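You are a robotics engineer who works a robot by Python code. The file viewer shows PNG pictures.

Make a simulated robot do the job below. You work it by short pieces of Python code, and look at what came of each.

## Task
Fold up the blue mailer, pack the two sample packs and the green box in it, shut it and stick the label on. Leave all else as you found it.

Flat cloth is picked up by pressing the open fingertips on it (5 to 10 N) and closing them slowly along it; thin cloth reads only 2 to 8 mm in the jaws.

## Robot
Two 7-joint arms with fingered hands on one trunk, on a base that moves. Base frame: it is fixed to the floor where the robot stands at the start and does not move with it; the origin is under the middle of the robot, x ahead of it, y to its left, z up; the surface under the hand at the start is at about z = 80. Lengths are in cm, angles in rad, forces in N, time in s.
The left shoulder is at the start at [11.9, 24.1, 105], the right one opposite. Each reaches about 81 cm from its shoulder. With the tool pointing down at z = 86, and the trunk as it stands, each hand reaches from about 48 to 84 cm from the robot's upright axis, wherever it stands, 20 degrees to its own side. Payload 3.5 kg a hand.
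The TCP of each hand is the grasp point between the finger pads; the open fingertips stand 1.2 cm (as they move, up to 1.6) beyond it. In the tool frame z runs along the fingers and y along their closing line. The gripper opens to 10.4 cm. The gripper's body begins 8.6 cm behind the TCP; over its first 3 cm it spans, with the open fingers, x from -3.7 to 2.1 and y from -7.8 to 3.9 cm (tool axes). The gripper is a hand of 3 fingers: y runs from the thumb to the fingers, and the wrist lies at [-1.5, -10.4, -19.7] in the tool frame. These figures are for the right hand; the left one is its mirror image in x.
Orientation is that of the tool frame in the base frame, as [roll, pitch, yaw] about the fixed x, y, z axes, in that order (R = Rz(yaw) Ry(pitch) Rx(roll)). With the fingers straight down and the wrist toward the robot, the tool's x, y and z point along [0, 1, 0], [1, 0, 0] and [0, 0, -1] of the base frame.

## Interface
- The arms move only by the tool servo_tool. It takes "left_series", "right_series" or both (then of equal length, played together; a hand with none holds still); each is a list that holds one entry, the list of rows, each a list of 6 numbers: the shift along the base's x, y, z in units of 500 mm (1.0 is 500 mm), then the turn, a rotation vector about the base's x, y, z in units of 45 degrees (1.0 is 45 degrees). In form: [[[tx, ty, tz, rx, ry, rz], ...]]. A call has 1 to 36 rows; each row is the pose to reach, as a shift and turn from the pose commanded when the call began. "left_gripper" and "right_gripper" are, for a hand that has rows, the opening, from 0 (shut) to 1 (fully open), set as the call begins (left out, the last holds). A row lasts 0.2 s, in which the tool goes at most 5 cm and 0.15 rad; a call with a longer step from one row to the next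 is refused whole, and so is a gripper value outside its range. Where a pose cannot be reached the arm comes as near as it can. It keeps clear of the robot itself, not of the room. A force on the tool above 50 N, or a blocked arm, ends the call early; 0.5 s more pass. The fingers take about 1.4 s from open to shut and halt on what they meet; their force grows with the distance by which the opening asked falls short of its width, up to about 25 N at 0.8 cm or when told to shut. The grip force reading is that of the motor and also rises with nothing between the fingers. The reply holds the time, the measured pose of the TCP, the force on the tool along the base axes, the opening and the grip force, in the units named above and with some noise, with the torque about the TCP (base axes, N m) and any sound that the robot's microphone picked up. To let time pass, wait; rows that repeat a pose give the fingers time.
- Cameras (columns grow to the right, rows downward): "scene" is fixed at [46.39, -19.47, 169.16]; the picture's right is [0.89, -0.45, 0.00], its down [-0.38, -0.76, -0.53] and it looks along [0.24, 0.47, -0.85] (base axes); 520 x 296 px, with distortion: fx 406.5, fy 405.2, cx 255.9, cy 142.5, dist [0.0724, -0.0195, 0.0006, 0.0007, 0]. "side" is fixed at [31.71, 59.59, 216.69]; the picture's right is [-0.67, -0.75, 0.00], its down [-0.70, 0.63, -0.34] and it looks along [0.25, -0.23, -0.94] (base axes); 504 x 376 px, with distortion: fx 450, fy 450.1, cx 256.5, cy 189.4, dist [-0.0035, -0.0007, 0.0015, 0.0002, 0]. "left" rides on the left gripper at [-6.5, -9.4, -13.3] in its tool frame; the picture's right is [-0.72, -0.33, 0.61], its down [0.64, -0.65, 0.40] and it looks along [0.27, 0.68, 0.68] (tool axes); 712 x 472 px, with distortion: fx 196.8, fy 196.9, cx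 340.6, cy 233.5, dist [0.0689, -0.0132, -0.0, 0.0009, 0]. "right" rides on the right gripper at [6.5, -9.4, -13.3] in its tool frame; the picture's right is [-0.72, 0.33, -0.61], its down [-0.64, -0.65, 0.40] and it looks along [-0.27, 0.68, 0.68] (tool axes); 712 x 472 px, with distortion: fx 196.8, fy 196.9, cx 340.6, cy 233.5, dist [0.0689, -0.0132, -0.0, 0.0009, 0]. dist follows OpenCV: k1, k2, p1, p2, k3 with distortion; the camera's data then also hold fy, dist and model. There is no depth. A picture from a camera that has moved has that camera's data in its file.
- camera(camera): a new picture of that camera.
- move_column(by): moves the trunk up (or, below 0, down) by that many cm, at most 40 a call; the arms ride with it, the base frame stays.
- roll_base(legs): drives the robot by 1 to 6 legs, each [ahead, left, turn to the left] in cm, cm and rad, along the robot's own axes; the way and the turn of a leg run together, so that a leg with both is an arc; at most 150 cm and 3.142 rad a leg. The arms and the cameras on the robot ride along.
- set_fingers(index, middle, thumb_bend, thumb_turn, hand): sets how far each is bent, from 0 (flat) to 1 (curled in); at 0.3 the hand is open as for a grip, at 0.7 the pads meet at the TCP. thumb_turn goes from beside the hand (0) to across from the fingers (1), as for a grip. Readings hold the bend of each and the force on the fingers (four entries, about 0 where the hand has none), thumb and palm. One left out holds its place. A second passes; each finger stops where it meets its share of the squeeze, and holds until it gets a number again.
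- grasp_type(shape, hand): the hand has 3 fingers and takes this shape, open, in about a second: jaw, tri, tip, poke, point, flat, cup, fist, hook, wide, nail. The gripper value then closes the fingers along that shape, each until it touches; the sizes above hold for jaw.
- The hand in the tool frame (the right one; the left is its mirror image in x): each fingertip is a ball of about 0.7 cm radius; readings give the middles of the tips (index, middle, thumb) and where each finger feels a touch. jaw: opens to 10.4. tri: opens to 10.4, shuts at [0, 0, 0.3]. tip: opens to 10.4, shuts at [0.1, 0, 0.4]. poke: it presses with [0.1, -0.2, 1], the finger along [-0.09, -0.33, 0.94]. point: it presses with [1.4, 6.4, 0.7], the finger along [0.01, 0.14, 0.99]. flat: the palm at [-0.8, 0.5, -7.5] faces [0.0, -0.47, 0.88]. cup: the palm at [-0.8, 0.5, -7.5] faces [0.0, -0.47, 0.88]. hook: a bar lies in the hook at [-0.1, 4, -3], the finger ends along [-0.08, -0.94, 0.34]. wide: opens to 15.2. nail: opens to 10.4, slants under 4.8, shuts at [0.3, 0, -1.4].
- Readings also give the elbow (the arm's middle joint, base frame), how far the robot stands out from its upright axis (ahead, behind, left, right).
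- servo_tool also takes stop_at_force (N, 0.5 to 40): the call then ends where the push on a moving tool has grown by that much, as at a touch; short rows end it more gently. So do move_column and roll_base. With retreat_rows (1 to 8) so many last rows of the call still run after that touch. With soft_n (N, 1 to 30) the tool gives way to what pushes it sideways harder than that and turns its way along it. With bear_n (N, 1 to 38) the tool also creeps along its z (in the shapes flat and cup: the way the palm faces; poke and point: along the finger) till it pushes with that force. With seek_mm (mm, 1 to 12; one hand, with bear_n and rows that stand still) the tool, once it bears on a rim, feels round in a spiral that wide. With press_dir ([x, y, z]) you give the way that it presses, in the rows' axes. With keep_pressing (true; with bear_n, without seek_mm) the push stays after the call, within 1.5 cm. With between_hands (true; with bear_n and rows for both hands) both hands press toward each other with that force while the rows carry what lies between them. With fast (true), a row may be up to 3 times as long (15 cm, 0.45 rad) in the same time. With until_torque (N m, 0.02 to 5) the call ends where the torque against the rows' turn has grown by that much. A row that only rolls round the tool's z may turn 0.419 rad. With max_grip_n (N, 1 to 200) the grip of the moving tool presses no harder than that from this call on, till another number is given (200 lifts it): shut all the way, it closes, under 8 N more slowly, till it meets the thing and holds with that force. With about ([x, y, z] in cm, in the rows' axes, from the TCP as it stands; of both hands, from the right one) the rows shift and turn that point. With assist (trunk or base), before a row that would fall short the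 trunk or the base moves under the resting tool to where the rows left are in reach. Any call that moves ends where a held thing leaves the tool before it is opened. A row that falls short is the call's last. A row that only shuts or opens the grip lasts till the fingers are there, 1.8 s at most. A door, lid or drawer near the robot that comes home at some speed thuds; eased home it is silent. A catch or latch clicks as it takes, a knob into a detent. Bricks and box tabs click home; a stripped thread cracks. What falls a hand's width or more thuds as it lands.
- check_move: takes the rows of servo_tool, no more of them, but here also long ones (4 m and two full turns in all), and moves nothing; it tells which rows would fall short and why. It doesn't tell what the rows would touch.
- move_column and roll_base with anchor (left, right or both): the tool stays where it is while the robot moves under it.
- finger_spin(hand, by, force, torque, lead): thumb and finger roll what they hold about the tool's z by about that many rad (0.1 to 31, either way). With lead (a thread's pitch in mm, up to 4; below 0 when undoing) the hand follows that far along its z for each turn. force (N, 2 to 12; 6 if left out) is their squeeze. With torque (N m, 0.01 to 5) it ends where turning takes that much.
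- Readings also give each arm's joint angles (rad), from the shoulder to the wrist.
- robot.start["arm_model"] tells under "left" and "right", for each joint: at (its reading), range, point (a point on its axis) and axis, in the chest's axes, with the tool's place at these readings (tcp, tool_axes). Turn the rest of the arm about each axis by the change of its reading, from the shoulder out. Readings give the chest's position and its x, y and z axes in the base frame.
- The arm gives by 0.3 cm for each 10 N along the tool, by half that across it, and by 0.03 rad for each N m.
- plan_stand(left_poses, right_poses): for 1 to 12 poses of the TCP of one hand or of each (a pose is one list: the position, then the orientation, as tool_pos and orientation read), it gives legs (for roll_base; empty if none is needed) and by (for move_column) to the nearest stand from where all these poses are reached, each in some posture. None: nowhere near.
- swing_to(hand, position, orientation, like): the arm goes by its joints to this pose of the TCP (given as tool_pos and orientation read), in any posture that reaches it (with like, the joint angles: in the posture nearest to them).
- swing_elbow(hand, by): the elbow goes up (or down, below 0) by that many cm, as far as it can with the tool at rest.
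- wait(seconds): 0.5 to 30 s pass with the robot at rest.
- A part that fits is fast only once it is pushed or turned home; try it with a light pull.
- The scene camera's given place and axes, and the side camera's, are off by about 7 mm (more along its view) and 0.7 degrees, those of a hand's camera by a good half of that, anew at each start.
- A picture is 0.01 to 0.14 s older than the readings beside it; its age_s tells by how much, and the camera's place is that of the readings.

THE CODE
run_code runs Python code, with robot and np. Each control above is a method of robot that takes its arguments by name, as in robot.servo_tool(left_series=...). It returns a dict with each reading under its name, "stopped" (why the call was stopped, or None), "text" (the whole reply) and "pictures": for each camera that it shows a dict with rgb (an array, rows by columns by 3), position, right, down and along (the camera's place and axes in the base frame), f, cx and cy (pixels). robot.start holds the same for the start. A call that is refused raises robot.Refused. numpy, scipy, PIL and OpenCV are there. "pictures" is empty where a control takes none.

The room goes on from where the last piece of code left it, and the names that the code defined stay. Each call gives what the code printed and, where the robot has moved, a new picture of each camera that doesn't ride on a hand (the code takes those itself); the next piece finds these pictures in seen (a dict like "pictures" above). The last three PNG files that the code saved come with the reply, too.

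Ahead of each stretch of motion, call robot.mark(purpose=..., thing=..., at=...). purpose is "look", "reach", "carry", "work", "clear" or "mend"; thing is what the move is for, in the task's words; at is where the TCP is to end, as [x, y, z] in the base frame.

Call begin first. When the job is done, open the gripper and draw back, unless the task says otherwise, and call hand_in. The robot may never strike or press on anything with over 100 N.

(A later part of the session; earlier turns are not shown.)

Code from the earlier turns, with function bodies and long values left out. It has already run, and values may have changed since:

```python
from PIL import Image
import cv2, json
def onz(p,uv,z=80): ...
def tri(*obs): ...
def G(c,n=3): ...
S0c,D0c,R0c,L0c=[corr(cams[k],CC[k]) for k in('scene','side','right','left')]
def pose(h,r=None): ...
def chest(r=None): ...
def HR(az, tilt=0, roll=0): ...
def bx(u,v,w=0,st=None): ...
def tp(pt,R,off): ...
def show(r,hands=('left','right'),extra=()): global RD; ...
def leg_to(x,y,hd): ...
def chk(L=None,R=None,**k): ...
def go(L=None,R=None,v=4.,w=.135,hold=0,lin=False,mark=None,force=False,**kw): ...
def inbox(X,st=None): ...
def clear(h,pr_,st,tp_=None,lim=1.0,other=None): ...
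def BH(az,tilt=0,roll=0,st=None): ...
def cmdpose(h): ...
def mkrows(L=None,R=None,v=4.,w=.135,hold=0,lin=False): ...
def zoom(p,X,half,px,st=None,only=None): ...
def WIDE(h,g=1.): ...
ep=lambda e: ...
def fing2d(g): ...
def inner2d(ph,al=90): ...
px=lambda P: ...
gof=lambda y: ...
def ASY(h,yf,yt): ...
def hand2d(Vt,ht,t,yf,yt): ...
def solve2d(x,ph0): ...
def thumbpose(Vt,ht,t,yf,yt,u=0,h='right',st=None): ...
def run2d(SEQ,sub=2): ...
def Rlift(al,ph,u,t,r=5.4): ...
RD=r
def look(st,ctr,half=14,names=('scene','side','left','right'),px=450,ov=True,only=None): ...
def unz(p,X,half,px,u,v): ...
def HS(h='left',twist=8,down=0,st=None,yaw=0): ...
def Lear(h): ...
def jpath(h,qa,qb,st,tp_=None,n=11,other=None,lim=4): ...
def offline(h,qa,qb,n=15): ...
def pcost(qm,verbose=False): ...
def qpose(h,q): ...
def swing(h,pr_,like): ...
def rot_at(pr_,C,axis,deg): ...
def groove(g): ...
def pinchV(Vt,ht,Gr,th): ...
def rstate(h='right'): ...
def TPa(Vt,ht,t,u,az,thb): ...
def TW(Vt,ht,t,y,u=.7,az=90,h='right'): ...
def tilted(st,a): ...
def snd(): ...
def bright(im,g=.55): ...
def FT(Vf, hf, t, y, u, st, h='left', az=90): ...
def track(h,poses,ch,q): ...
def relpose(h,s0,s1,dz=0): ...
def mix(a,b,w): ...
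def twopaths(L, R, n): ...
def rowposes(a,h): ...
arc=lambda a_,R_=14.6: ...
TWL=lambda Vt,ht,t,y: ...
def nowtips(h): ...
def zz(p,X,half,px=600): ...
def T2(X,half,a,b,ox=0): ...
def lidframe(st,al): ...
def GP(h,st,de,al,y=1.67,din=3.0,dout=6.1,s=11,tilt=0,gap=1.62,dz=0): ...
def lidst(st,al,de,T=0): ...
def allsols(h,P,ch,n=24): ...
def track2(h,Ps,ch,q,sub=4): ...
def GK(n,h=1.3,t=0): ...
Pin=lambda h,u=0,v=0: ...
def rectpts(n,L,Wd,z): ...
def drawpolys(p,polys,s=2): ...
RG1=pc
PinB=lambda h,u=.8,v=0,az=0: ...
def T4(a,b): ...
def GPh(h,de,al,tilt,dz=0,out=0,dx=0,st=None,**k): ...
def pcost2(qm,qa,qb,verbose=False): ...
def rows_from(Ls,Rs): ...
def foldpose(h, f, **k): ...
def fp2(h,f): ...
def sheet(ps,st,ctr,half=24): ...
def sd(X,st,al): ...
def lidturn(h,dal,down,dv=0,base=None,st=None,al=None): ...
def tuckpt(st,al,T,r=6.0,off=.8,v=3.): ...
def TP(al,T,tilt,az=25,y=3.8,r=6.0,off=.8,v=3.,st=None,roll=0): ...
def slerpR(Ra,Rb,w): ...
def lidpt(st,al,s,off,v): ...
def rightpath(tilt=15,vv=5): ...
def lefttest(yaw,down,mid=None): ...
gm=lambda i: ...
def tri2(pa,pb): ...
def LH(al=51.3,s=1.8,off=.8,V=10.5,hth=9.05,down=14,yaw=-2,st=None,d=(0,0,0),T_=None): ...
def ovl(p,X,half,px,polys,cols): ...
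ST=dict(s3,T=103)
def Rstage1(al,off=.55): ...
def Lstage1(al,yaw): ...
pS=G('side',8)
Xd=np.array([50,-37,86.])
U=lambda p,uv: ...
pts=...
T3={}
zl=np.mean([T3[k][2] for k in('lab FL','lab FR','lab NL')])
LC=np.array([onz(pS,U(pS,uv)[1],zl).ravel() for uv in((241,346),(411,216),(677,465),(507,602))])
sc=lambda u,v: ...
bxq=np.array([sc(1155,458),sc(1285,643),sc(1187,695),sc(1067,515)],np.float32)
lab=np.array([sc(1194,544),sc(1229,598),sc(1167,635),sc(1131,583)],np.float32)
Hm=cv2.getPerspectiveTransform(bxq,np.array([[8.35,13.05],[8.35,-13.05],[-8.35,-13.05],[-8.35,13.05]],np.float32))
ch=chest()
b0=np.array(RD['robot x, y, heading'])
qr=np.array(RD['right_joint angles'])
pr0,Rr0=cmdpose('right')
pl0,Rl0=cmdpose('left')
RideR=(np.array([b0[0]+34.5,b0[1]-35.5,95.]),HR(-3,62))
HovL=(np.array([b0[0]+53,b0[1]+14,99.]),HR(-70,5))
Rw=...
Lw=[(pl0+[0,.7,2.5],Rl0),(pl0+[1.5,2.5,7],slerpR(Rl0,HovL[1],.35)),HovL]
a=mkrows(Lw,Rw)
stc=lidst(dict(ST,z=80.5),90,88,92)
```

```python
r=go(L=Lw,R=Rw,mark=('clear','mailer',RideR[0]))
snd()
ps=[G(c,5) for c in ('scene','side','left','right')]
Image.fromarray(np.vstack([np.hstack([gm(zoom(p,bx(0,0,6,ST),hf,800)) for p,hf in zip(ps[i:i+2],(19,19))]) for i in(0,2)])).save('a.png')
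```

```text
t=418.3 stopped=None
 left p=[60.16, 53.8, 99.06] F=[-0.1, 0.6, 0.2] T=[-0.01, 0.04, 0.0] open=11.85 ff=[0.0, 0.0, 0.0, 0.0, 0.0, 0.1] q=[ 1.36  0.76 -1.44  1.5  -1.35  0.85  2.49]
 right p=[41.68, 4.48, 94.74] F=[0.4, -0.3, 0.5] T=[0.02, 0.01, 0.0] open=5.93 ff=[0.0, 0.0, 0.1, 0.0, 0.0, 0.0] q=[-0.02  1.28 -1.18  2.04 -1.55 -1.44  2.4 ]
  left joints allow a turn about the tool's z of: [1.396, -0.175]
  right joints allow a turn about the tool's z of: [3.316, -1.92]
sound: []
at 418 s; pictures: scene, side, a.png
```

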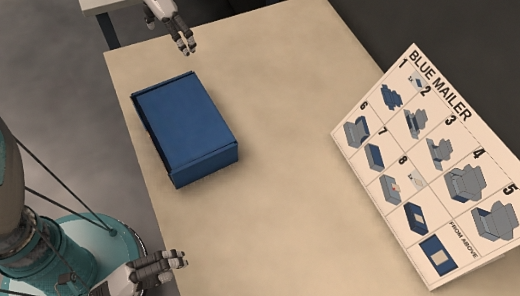

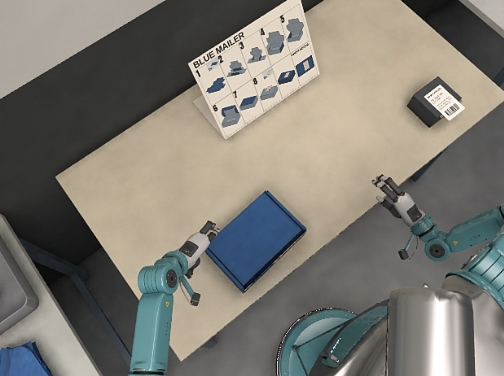

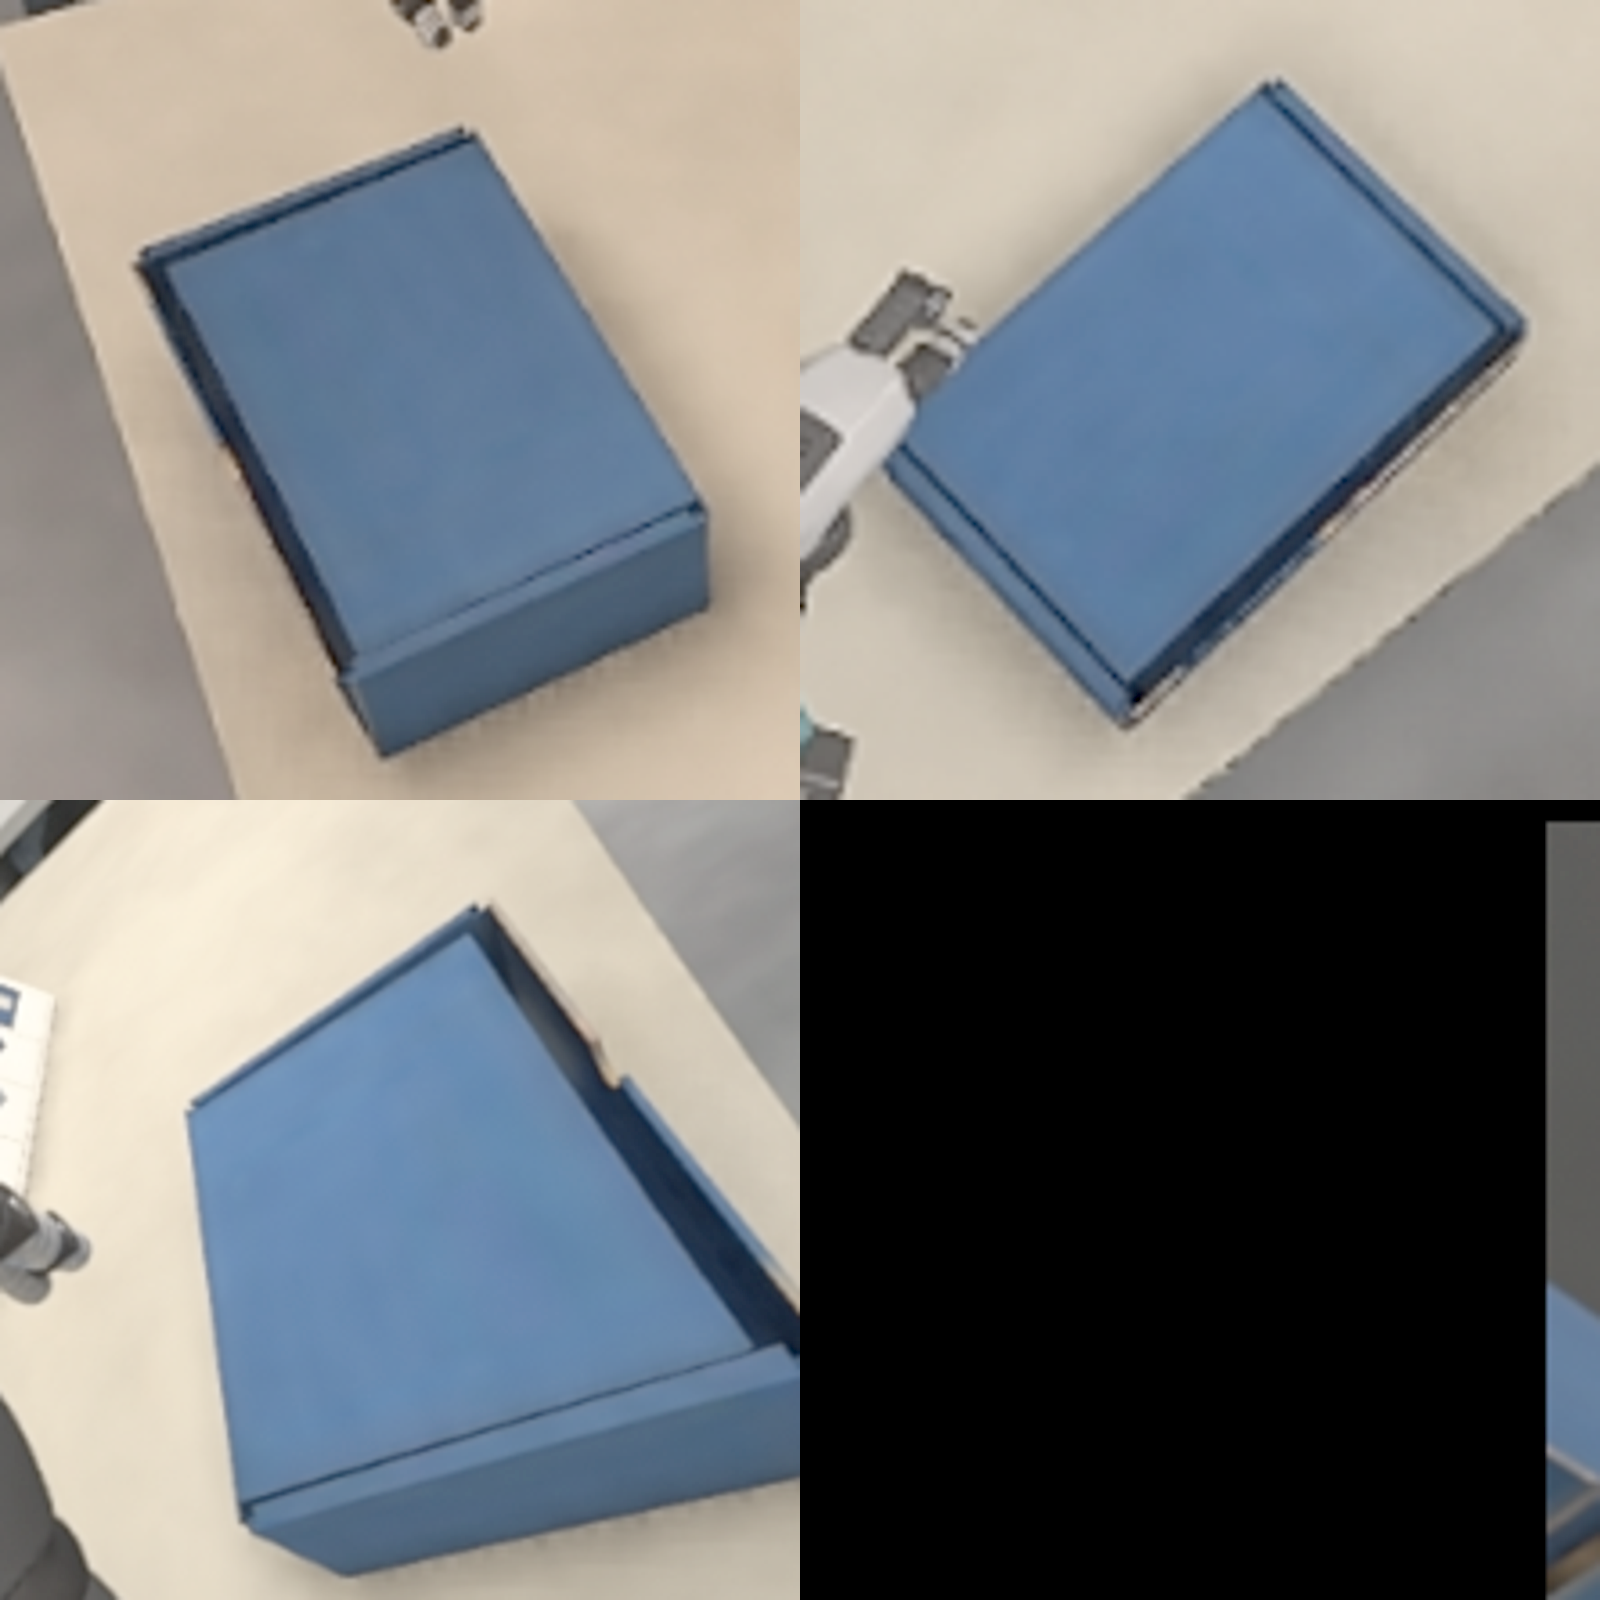

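```python
Xb=bx(0,0,6,ST); V=lambda i,uv:(ps[i],unz(ps[i],Xb,19,800,*uv))
ob={'lid FL':[(0,(166,266)),(1,(325,680)),(2,(752,545))],'lid FR':[(0,(356,657)),(1,(697,326)),(2,(470,133))],'lid BR':[(0,(697,500)),(1,(466,90)),(2,(188,313))],'lid BL':[(0,(474,140)),(2,(240,703))],
'F top R':[(0,(335,680)),(1,(726,325)),(2,(492,105))],'F top L':[(0,(134,264)),(1,(328,730))],'SR bot front':[(0,(385,757))],'SR bot back':[(0,(708,607))],'SL bot back':[(2,(345,777))]}
B3={}
for k,o in ob.items():
    if len(o)>1: X,e=tri(*[V(*x) for x in o])
    else: X=onz(V(*o[0])[0],V(*o[0])[1],80.0).ravel(); e=[]
    B3[k]=X; print(k,X.round(2),inbox(X,ST).round(2),np.round(e,2))
```

```text
lid FL [47.91 50.7  87.72] [-7.04 11.28  7.62] [0.01 0.03 0.03]
lid FR [48.64 27.31 87.51] [ -6.83 -12.13   7.41] [0.11 0.18 0.12]
lid BR [64.49 27.67 87.99] [  9.03 -12.11   7.89] [0.14 0.16 0.09]
lid BL [63.7  51.32 88.02] [ 8.76 11.55  7.92] [0.07 0.07]
F top R [47.56 26.48 87.71] [ -7.93 -12.93   7.61] [0.22 0.43 0.29]
F top L [46.45 52.03 87.01] [-8.47 12.64  6.91] [0.18 0.18]
SR bot front [48.16 26.33 80.  ] [ -7.33 -13.09  -0.1 ] []
SR bot back [64.36 26.82 80.  ] [  8.87 -12.96  -0.1 ] []
SL bot back [63.7  52.37 80.  ] [ 8.78 12.59 -0.1 ] []
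at 418 s; pictures: none, as the robot has not moved
```

```python
ST=dict(lidst(dict(ST,B=89.5),91.3,88,86),x=55.97,y=39.35,th=1.85,F=86.)
print(RD['stands out'],RD['right_elbow'],RD['left_elbow'])
robot.mark(purpose='reach',thing='label',at=[44.3,-36.9,87.5])
r=show(robot.roll_base(legs=[leg_to(2.3,-1.2,0)]),extra=('robot x, y, heading','chest position'))
pS=G('side',5); pR=G('right',5)
Image.fromarray(np.hstack([zoom(pS,Xd,14,800),gm(zoom(pR,np.array([48,-37,87.]),11,800))])).save('a.png')
Image.fromarray(pR['rgb']).save('b.png')
```

```text
[57.7, 24.0, 49.7, 59.1] [11.55, -12.39, 115.94] [35.15, 82.66, 120.7]
t=421.4 stopped=None
 left p=[55.2, 13.27, 98.95] F=[-0.2, 0.0, -0.1] T=[0.0, 0.0, -0.02] open=11.85 ff=[0.1, 0.0, 0.1, 0.0, 0.0, 0.0] q=[ 1.36  0.76 -1.44  1.5  -1.35  0.85  2.49]
 right p=[36.69, -36.17, 94.59] F=[0.2, -0.1, 0.6] T=[0.02, -0.03, -0.01] open=5.93 ff=[0.0, 0.0, 0.1, 0.1, 0.0, 0.0] q=[-0.02  1.28 -1.19  2.04 -1.55 -1.44  2.39]
  robot x, y, heading: [1.99, -0.64, -0.006]
  chest position: [4.95, -0.73, 127.3]
at 421 s; pictures: scene, side, a.png, b.png
```

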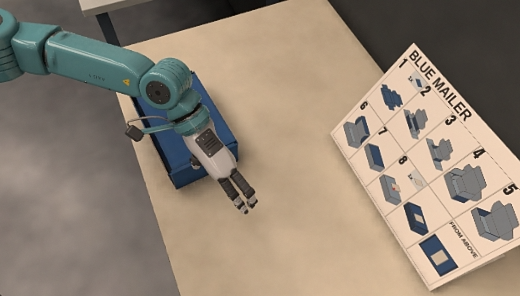

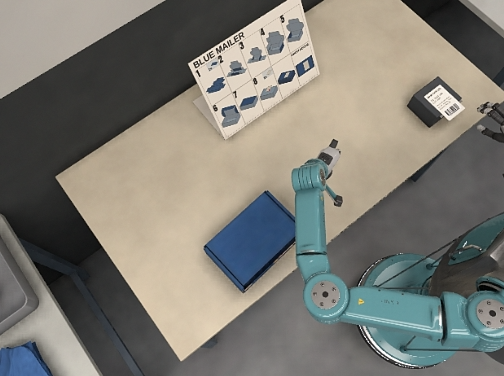

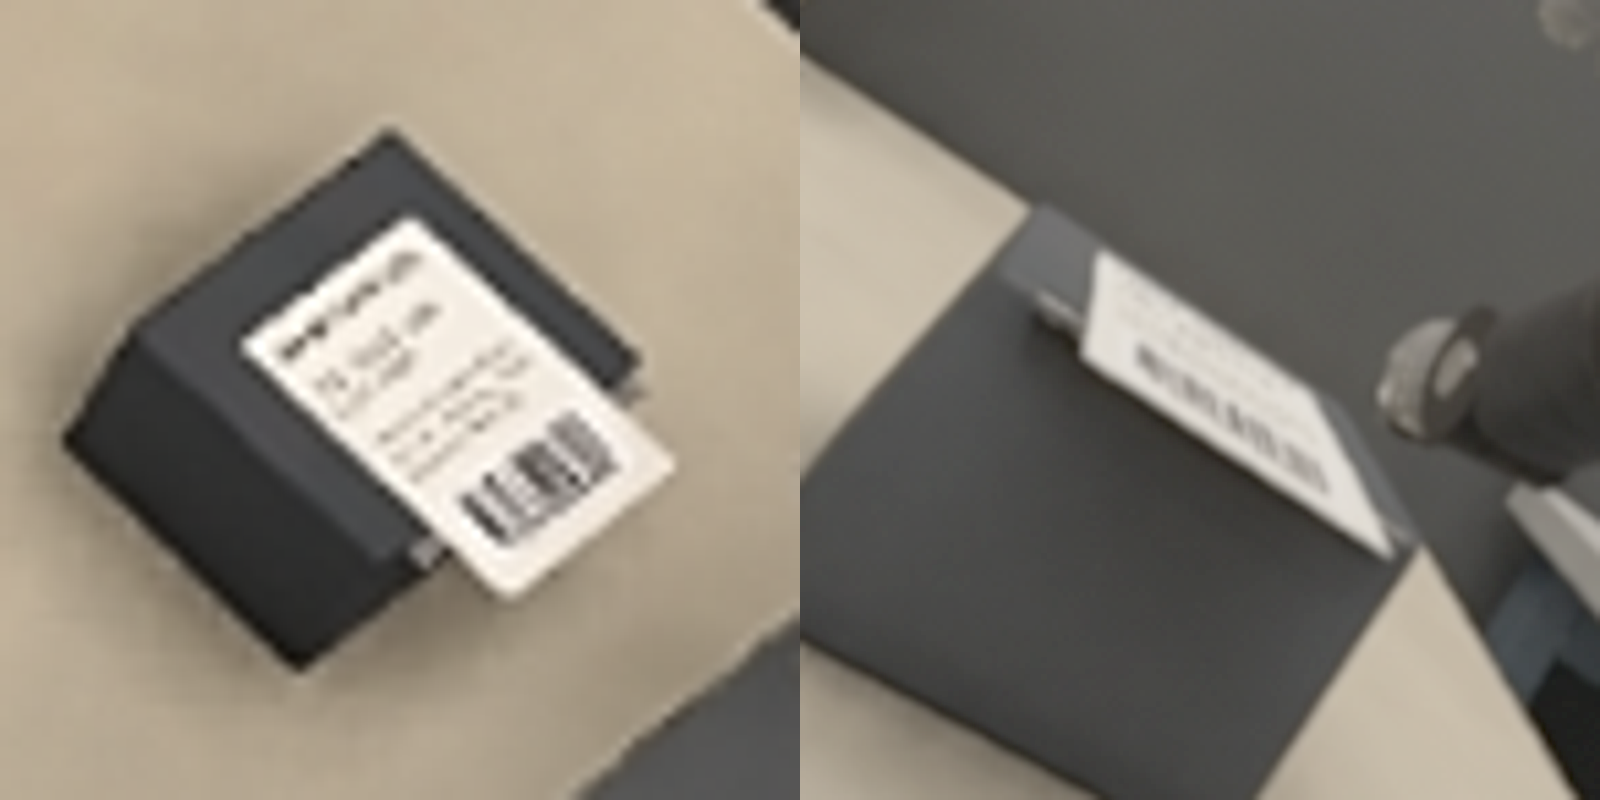

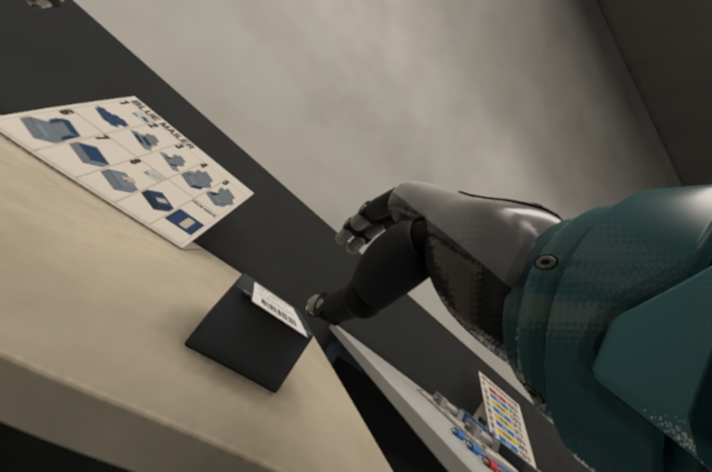

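```python
Xr=np.array([48,-37,87.]); UR=lambda uv:(pR,unz(pR,Xr,11,800,*uv))
for k,a_,b_ in(('NL',(507,602),(280,355)),('NR',(677,465),(592,561)),('FL',(241,346),(299,251)),('FR',(411,216),(510,387)),('bar L',(418,560),(240,306)),('top NR',(643,358),(620,545)),('top FL',(135,325),(243,202))):
    X,e=tri(U(pS,a_),UR(b_)); T3[k]=X; print(k,X.round(2),np.round(e,2))
```

```text
NL [ 43.37 -33.09  87.45] [0.06 0.06]
NR [ 43.   -40.82  87.41] [0.03 0.03]
FL [ 54.73 -33.76  87.52] [0.07 0.07]
FR [ 54.29 -41.24  87.7 ] [0.06 0.06]
bar L [ 46.14 -32.31  87.24] [0.07 0.07]
top NR [ 46.18 -42.96  87.36] [0.09 0.09]
top FL [ 57.45 -31.92  87.41] [0.07 0.07]
at 421 s; pictures: none, as the robot has not moved
```

```python
NE=(T3['NL']+T3['NR'])/2; FE=(T3['FL']+T3['FR'])/2; el=(FE-NE)/np.linalg.norm(FE-NE); azl=np.degrees(np.arctan2(el[1],el[0])); print(NE,FE,azl)
PC=np.array([-.1,-.05,.35])
Gl=tp(NE+1.3*el,HR(azl,78),PC)
Rw=[(Gl[0]-4.8*el+[0,0,1.6],HR(azl,74)),(Gl[0]-2*el+[0,0,.2],Gl[1]),Gl]
a=mkrows(R=Rw,v=2.2)
for P in rowposes(a,'right'): print([(P[0]+P[1]@t).round(1).tolist() for t in WIDE('right',gof(2.2))[1:]],clear('right',P,ST,WIDE('right',gof(2.2)),lim=2))
r=go(R=Rw,v=2.2,right_gripper=gof(2.2),mark=('reach','label'))
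pS=G('side',3); pR=G('right',3)
Image.fromarray(np.hstack([zoom(pS,Xd-[4,0,0],16,800),gm(zoom(pR,np.array([45,-37,87.]),9,800))])).save('a.png')
```

```text
[ 43.18 -36.96  87.43] [ 54.51 -37.5   87.61] -2.7553077272551976
[[38.1, -37.4, 95.6], [36.0, -36.2, 91.7]] {}
[[38.4, -37.6, 94.1], [36.6, -36.4, 90.1]] {}
[[39.0, -37.7, 92.7], [37.4, -36.5, 88.6]] {}
[[39.9, -37.8, 91.5], [38.5, -36.6, 87.2]] {}
[[41.1, -37.9, 90.5], [39.9, -36.7, 86.2]] {}
[[42.5, -37.9, 89.9], [41.5, -36.8, 85.5]] {}
[[44.1, -38.0, 89.7], [43.1, -36.9, 85.3]] {}
[[44.9, -38.0, 89.6], [43.9, -36.9, 85.3]] {}
t=423.3 stopped=None
 right p=[44.13, -36.75, 87.6] F=[0.1, 0.8, -0.2] T=[-0.06, -0.02, -0.04] open=3.04 ff=[0.0, 0.1, 0.0, 0.0, 0.0, 0.1] q=[ 0.18  0.83 -1.16  1.28 -1.8  -1.5   2.73]
  right joints allow a turn about the tool's z of: [0.524, -2.094]
at 423 s; pictures: scene, side, a.png
```

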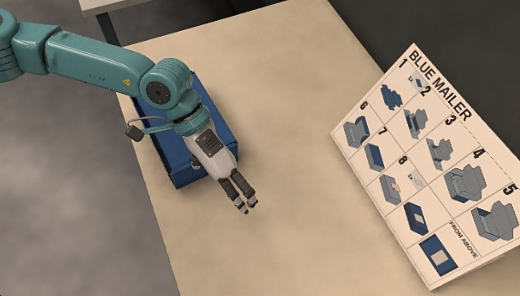

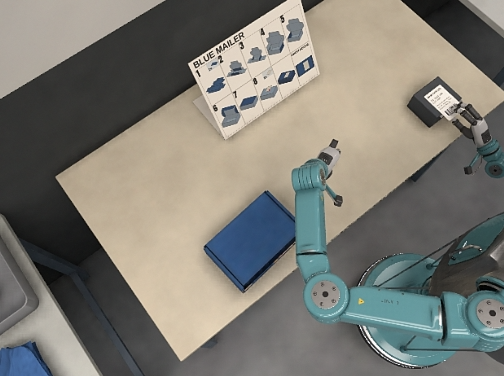

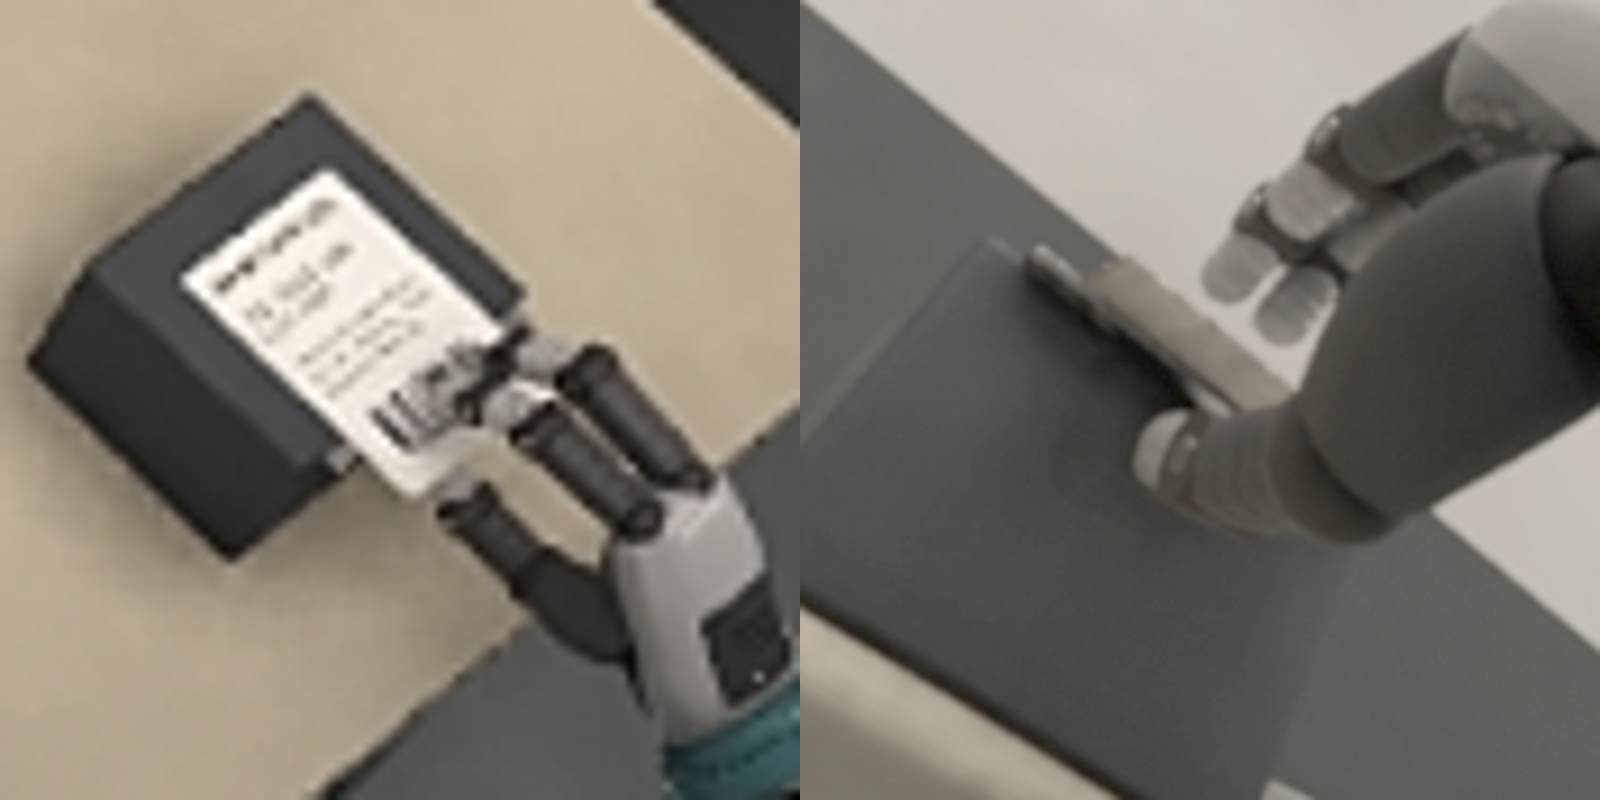

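```python
r=show(robot.servo_tool(right_series=[[[0]*6]],right_gripper=0.,max_grip_n=7))
p,R=pose('right'); print(nowtips('right').round(2),[(p+R@t).round(2).tolist() for t in nowtips('right')]); snd()
pS=G('side',3); pR=G('right',3)
Image.fromarray(np.hstack([zoom(pS,Xd-[4,0,0],16,800),gm(zoom(pR,np.array([45,-37,87.]),9,800))])).save('a.png')
```

```text
t=425.0 stopped=None
 left p=[55.18, 13.23, 98.96] F=[0.0, -0.3, 1.1] T=[0.0, 0.0, -0.02] open=11.85 ff=[0.0, 0.0, 0.0, 0.0, 0.1, 0.0] q=[ 1.36  0.76 -1.44  1.5  -1.35  0.85  2.49]
 right p=[44.19, -36.88, 87.65] F=[-1.1, 0.9, 1.3] T=[0.0, -0.03, 0.0] open=0.02 ff=[4.2, 1.7, 0.1, 0.0, 1.3, 0.0] q=[ 0.18  0.83 -1.16  1.28 -1.8  -1.5   2.72]
  left_mean force: [-0.04, -0.11, -0.01]
  right_mean force: [-0.1, 0.07, 0.44]
  right_touch: [[0.58, 0.01, 0.52], [-1.07, 0.02, 0.49], [0.1, -0.25, 0.05]]
  right joints allow a turn about the tool's z of: [0.524, -2.094]
[[ 0.6   0.44  0.4 ]
 [-1.1   0.54  0.36]
 [-0.01 -0.81  0.28]] [[44.7, -36.3, 88.0], [44.6, -38.0, 88.1], [44.3, -36.9, 86.8]]
sound: []
at 425 s; pictures: scene, side, a.png
```

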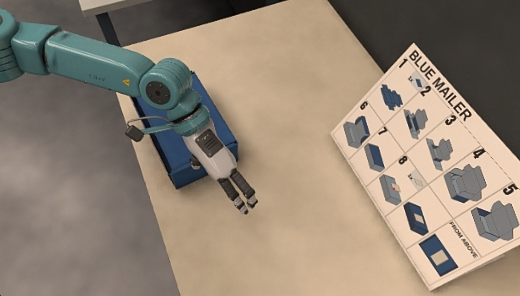

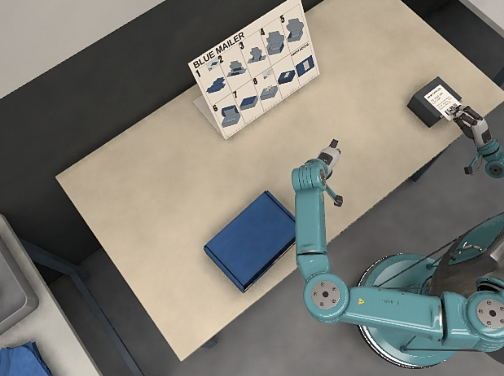

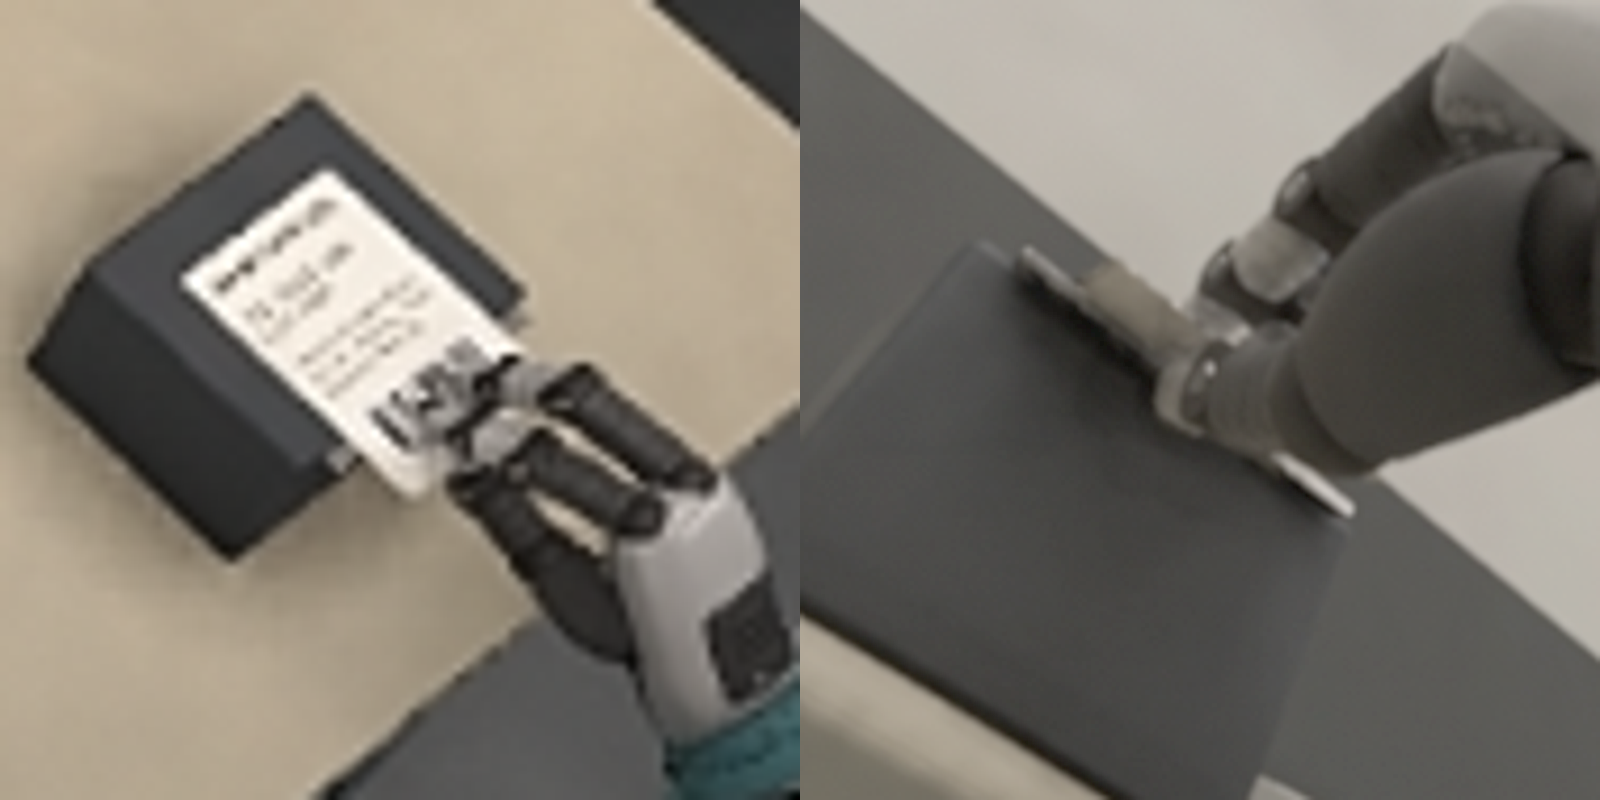

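```python
p,R=cmdpose('right')
a=rows_from(None,[(p+[0,0,d]+el*d*d/22,R) for d in(.4,.9,1.5,2.1)])
robot.mark(purpose='work',thing='peel the label off its dispenser',at=[float(x) for x in (p+[0,0,5]).round(1)])
r=show(robot.servo_tool(**a,stop_at_force=6),hands=['right']); snd()
p,R=pose('right'); print(nowtips('right').round(2))
pS=G('side',3); pR=G('right',3); pL=G('left',3)
Image.fromarray(np.hstack([zoom(pS,Xd-[4,0,0],16,600),gm(zoom(pR,np.array([46,-37,88.]),9,600)),gm(zoom(pL,np.array([48,-37,87.]),14,600))])).save('a.png')
```

```text
right 4 rows, max step 0.6 cm 0.000 rad
t=426.3 stopped=None
 right p=[44.28, -36.93, 89.79] F=[-0.2, 0.0, 0.4] T=[-0.02, 0.02, -0.03] open=0.02 ff=[4.1, 1.7, 0.0, 0.1, 5.6, 0.0] q=[ 0.17  0.9  -1.14  1.4  -1.78 -1.48  2.67]
  right_touch: [[0.52, -0.17, 0.35], [-1.12, -0.09, 0.38], [0.01, -0.17, 0.32]]
  right joints allow a turn about the tool's z of: [0.698, -2.094]
sound: []
[[ 0.56  0.43  0.51]
 [-1.14  0.52  0.48]
 [ 0.04 -0.65  0.26]]
at 426 s; pictures: scene, side, a.png
```

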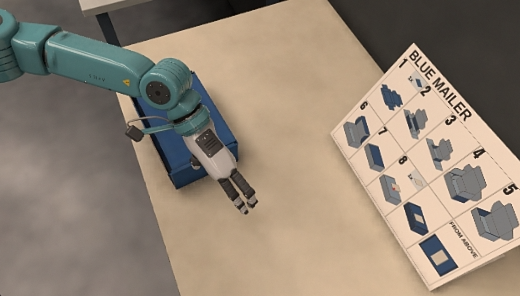

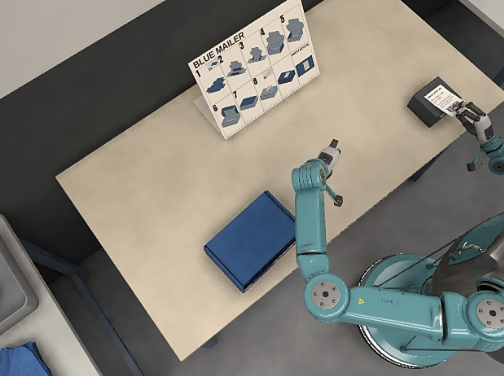

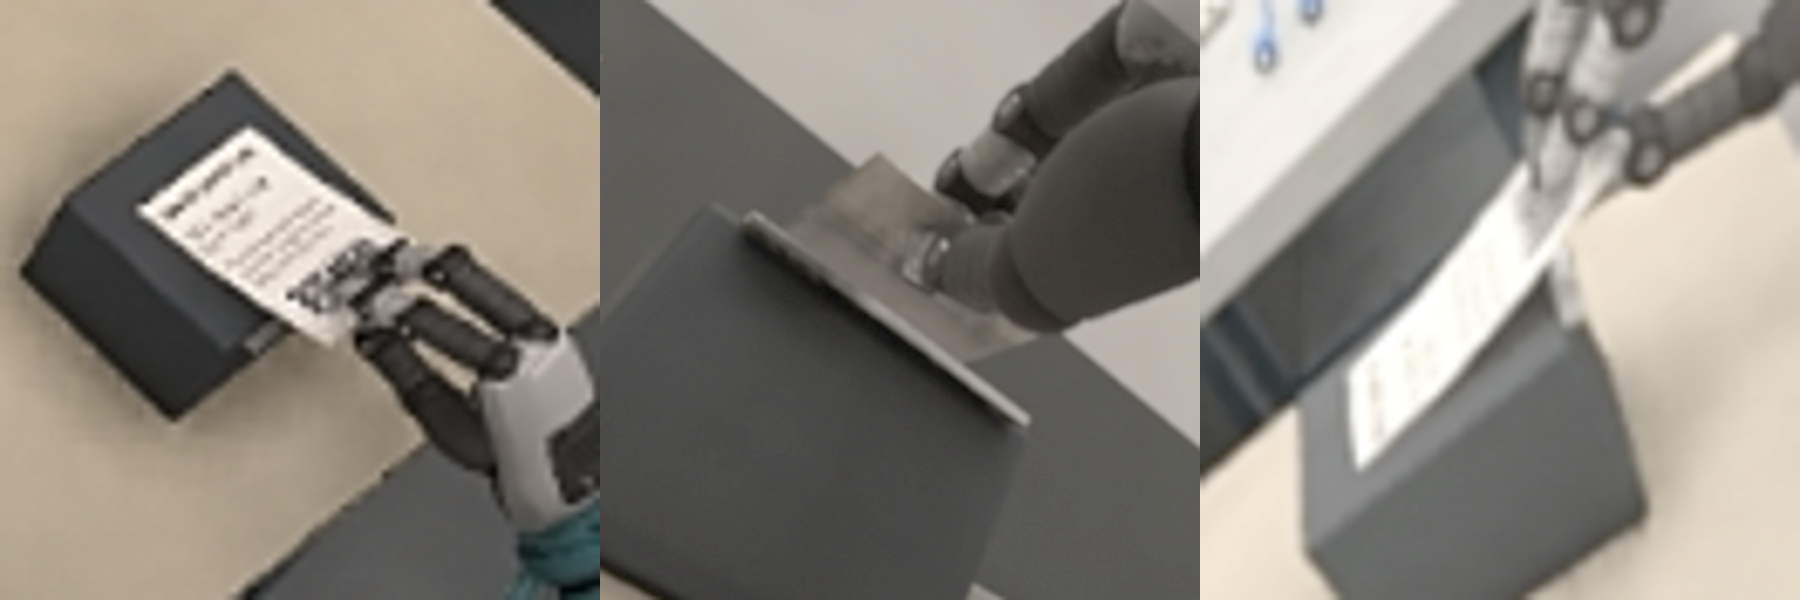

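```python
p,R=cmdpose('right')
a=rows_from(None,[(p+[0,0,d]+el*e,R) for d,e in((.7,.15),(1.5,.25),(2.4,.3),(3.3,.25),(4.2,.1),(5.1,-.2),(6,-.6))])
r=show(robot.servo_tool(**a,stop_at_force=5),hands=['right']); snd()
p,R=pose('right'); print(nowtips('right').round(2))
pS=G('side',3); pR=G('right',3); pL=G('left',3)
Image.fromarray(np.hstack([zoom(pS,p+[4,0,-3],16,600),gm(zoom(pR,p+[3,0,-1],11,600)),gm(zoom(pL,p+[4,0,-3],14,600))])).save('a.png')
```

```text
right 7 rows, max step 1.0 cm 0.000 rad
t=429.2 stopped=None
 right p=[43.89, -37.04, 95.83] F=[1.0, 0.4, -0.2] T=[-0.03, -0.01, 0.02] open=0.02 ff=[4.3, 1.9, 0.0, 0.1, 5.9, 0.0] q=[ 0.13  1.07 -1.1   1.7  -1.71 -1.45  2.54]
  right_touch: [[0.62, -0.12, 0.34], [-1.07, -0.16, 0.31], [0.02, -0.23, 0.25]]
  right joints allow a turn about the tool's z of: [3.665, -2.094]
sound: []
[[ 0.76  0.34  0.31]
 [-0.94  0.43  0.28]
 [ 0.14 -0.81  0.17]]
at 429 s; pictures: scene, side, a.png
```

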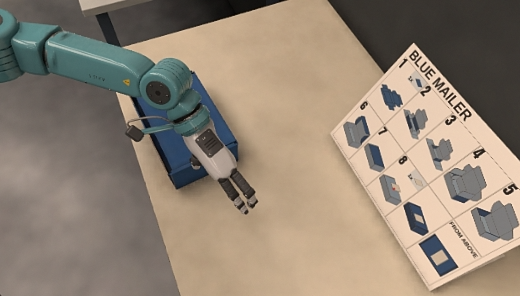

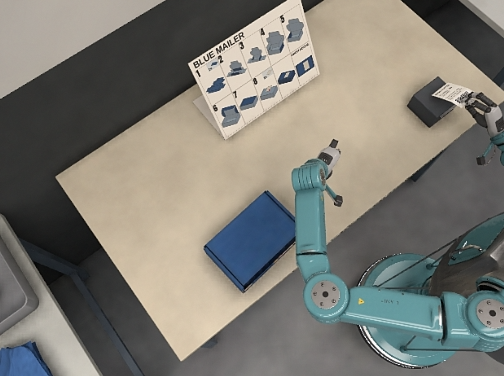

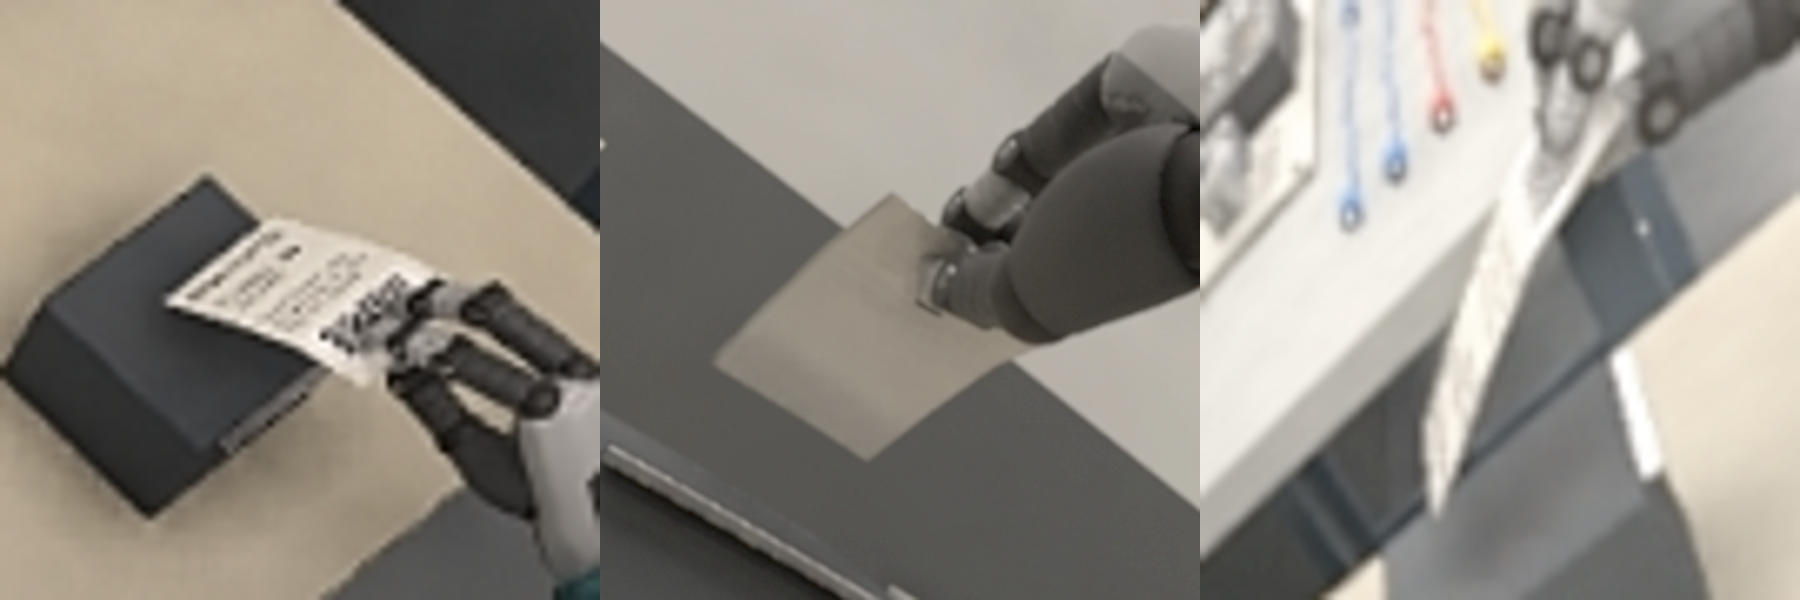

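```python
p,R=pose('right'); LT={}
for k,a_,b_ in(('FL',(165,300),(112,361)),('FR',(261,220),(267,461)),('NL',(362,386),(292,193))):
    X,e=tri((pS,unz(pS,p+[4,0,-3],16,600,*a_)),(pR,unz(pR,p+[3,0,-1],11,600,*b_))); LT[k]=(X-p)@R; print(k,X.round(2),(X-p).round(2),LT[k].round(2),np.round(e,2))
d=R@(LT['FL']-LT['FR']); print('far edge heading',np.degrees(np.arctan2(-d[0],d[1])),'roll',np.degrees(np.arcsin(d[2]/np.linalg.norm(d))),np.linalg.norm(d))
d=R@(LT['FL']-LT['NL']); print('chord',np.linalg.norm(d),np.degrees(np.arctan2(d[1],d[0])),np.degrees(np.arcsin(d[2]/np.linalg.norm(d))))
```

```text
FL [ 52.96 -34.11  90.59] [ 9.07  2.93 -5.24] [ 3.4  -3.29  9.8 ] [0.06 0.06]
FR [ 52.74 -41.46  90.49] [ 8.85 -4.42 -5.34] [-3.94 -3.36  9.97] [0.35 0.35]
NL [ 43.12 -33.42  95.9 ] [-0.77  3.62  0.07] [ 3.57 -0.12 -0.95] [0.03 0.03]
far edge heading -1.7672411560176962 roll 0.7196878274985905 7.351793494769031
chord 11.20967313851758 -3.9927393357565473 -28.285308659986626
at 429 s; pictures: none, as the robot has not moved
```

```python
b1=np.array(RD['robot x, y, heading']); ch=chest(); qr=np.array(RD['right_joint angles']); ql=np.array(RD['left_joint angles'])
FEt=np.array([-.25,-3.3,9.9]); VL=-2.0
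lidh=lambda u:np.interp(u,[-7.6,8.3],[7.45,7.85])
def Rlay(hp,tilt,uf=5.7):
    # pinch hp above the lid, the label's far edge at uf
    sp=np.sqrt(10.08**2-hp**2)-.05; return tp(bx(uf-sp,VL+.15,lidh(uf)+hp,ST),BH(0,tilt,0,ST),PC)
TLp=WIDE('left',gof(3.0)); MID=(TLp[0]+TLp[1])/2
def Lpress(u,dh=0,az=-88,tilt=-14,v=VL): return tp(bx(u,v,lidh(u)+.78+dh,ST),BH(az,tilt,0,ST),MID)
for bxy in((5,36),(5,32),(2,36),(8,36)):
    s=np.array([b1[0]-bxy[0],b1[1]-bxy[1],0]); sh=lambda P:(P[0]+s,P[1])
    Rp=[sh(P) for P in(Rlay(7.5,78),Rlay(5.3,78),Rlay(2.8,66),(bx(-10,VL,8,ST),BH(0,66,0,ST)))]
    for az,tl in((-88,-14),(-75,-14)):
        Lp=[sh(P) for P in(Lpress(4,6,az,tl),Lpress(4,0,az,tl),Lpress(-4,0,az,tl))]
        print(bxy,az,track2('left',[pose('left')]+Lp,ch,ql)[0],robot.check_move(**mkrows(L=Lp))['text'].split('\n')[0][:110])
    print('   R',track2('right',[pose('right')]+Rp,ch,qr)[0],robot.check_move(**mkrows(R=Rp))['text'].split('\n')[0][:110])
print(clear('left',Lpress(3.8),dict(ST,z=80.3),TLp,lim=2,other=Rlay(2.8,66)+(WIDE('right',0),)))
```

```text
(5, 36) -88 ['0.50(j7)', '0.50(j7)', '0.57(j2)', '0.37(j7)'] every row is in reach
(5, 36) -75 ['0.50(j7)', '0.30(j7)', '0.31(j7)', '0.17(j7)'] every row is in reach
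   R ['0.45(j7)', '0.48(j2)', '0.47(j2)', '0.49(j2)', '0.52(j2)'] every row is in reach
(5, 32) -88 ['0.50(j7)', '0.53(j7)', '0.69(j2)', '0.42(j7)'] every row is in reach
(5, 32) -75 ['0.50(j7)', '0.34(j7)', '0.36(j7)', '0.21(j7)'] every row is in reach
   R ['0.45(j7)', '0.36(j2)', '0.34(j2)', '0.36(j2)', '0.40(j2)'] every row is in reach
(2, 36) -88 ['0.50(j7)', '0.50(j2)', '0.40(j2)', '0.48(j7)'] every row is in reach
(2, 36) -75 ['0.50(j7)', '0.41(j7)', '0.47(j7)', '0.21(j7)'] every row is in reach
   R ['0.45(j7)', '0.45(j2)', '0.44(j2)', '0.46(j2)', '0.50(j2)'] every row is in reach
(8, 36) -88 ['0.50(j7)', '0.47(j7)', '0.51(j7)', '0.29(j7)'] every row is in reach
(8, 36) -75 ['0.50(j7)', '0.17(j7)', '0.19(j7)', '0.14(j7)'] every row is in reach
   R ['0.45(j7)', '0.51(j2)', '0.50(j2)', '0.51(j2)', '0.54(j2)'] every row is in reach
{'LID:index': 0.0, 'LID:middle': -0.0, 'LID:thumb': 1.5}
at 429 s; pictures: scene, side
```

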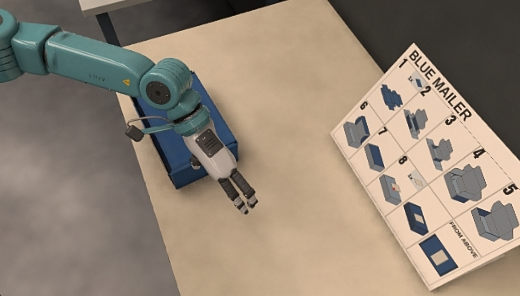

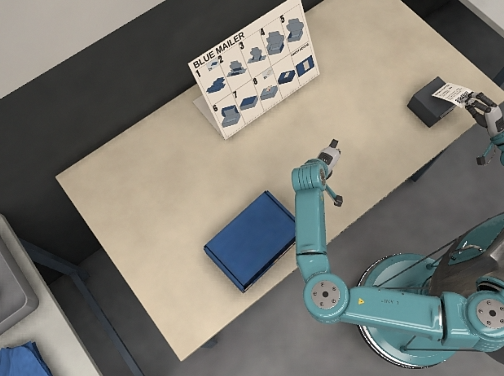

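```python
robot.mark(purpose='carry',thing='label',at=[float(x) for x in Rlay(2.8,66)[0].round(1)])
r=show(robot.roll_base(legs=[leg_to(4.5,34.,0)]),extra=('robot x, y, heading','chest position'))
pr0,Rr0=cmdpose('right'); pl0,Rl0=cmdpose('left')
Up=tp(bx(5.7,VL,lidh(5.7)+1.6,ST),BH(0,79,0,ST),FEt)
Rw=[(np.array([49.5,18,98.]),slerpR(Rr0,Up[1],.6)),(Up[0]+[0,-4,1.2],Up[1]),Up]
Lw=[Lpress(5,7,v=3)]
a=mkrows(Lw,Rw,v=3.5)
for A,B in zip(rowposes(a,'left'),rowposes(a,'right')): print(A[0].round(0),B[0].round(0),'label edge',inbox(B[0]+B[1]@FEt,ST).round(1),clear('right',B,dict(ST,z=80.5),WIDE('right',0),lim=2.5,other=A+(TLp,)))
chk(L=Lw,R=Rw,v=3.5)
```

```text
t=431.7 stopped=None
 left p=[57.65, 47.68, 98.98] F=[-0.8, 0.4, 0.5] T=[0.0, 0.01, -0.01] open=11.85 ff=[0.0, 0.0, 0.0, 0.0, 0.0, 0.1] q=[ 1.36  0.76 -1.44  1.5  -1.35  0.85  2.49]
 right p=[46.77, -2.57, 95.65] F=[0.4, 0.5, -0.2] T=[0.0, 0.01, -0.04] open=0.02 ff=[4.3, 1.9, 0.1, 0.1, 6.1, 0.1] q=[ 0.13  1.07 -1.1   1.7  -1.71 -1.45  2.54]
  right_touch: [[0.57, -0.12, 0.41], [-1.09, -0.04, 0.34], [0.05, -0.22, 0.25]]
  robot x, y, heading: [4.8, 33.37, -0.001]
  chest position: [7.4, 33.22, 127.26]
[58. 48. 99.] [47. -1. 96.] label edge [ -1.4 -41.   10.7] {}
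[58. 47. 99.] [47.  2. 97.] label edge [ -1.  -37.8  11.3] {}
[58. 47. 99.] [48.  5. 97.] label edge [ -0.5 -34.7  11.8] {}
[58. 47. 98.] [48.  8. 98.] label edge [  0.1 -31.5  12.2] {}
[59. 47. 98.] [48. 11. 98.] label edge [  0.6 -28.3  12.5] {}
[59. 47. 98.] [49. 15. 98.] label edge [  1.2 -25.2  12.6] {}
[59. 46. 98.] [49. 18. 98.] label edge [  1.8 -22.   12.7] {}
[59. 46. 98.] [50. 21. 98.] label edge [  2.5 -18.9  12.6] {}
[59. 46. 98.] [51. 24. 98.] label edge [  3.4 -15.8  12.3] {}
[60. 46. 97.] [52. 27. 97.] label edge [  4.4 -12.7  11.9] {}
[60. 46. 97.] [52. 30. 97.] label edge [ 5.1 -9.6 11.3] {}
[60. 46. 97.] [53. 33. 96.] label edge [ 5.5 -6.6 10.7] {}
[60. 45. 97.] [53. 36. 95.] label edge [ 5.7 -3.5  9.9] {}
[60. 45. 97.] [53. 37. 95.] label edge [ 5.7 -2.   9.4] {}
14 rows: every row is in reach
left fingertips at the last pose, as now bent (base frame): [[60.3, 38.7, 95.2], [62.0, 38.8, 95.2], [60.0, 51.9, 98.8]]
right fingertips at the last pose, as now bent (base frame): [[53.0, 38.1, 94.9], [53.1, 36.4, 95.0], [52.7, 37.5, 93.9]]
at 432 s; pictures: scene, side
```

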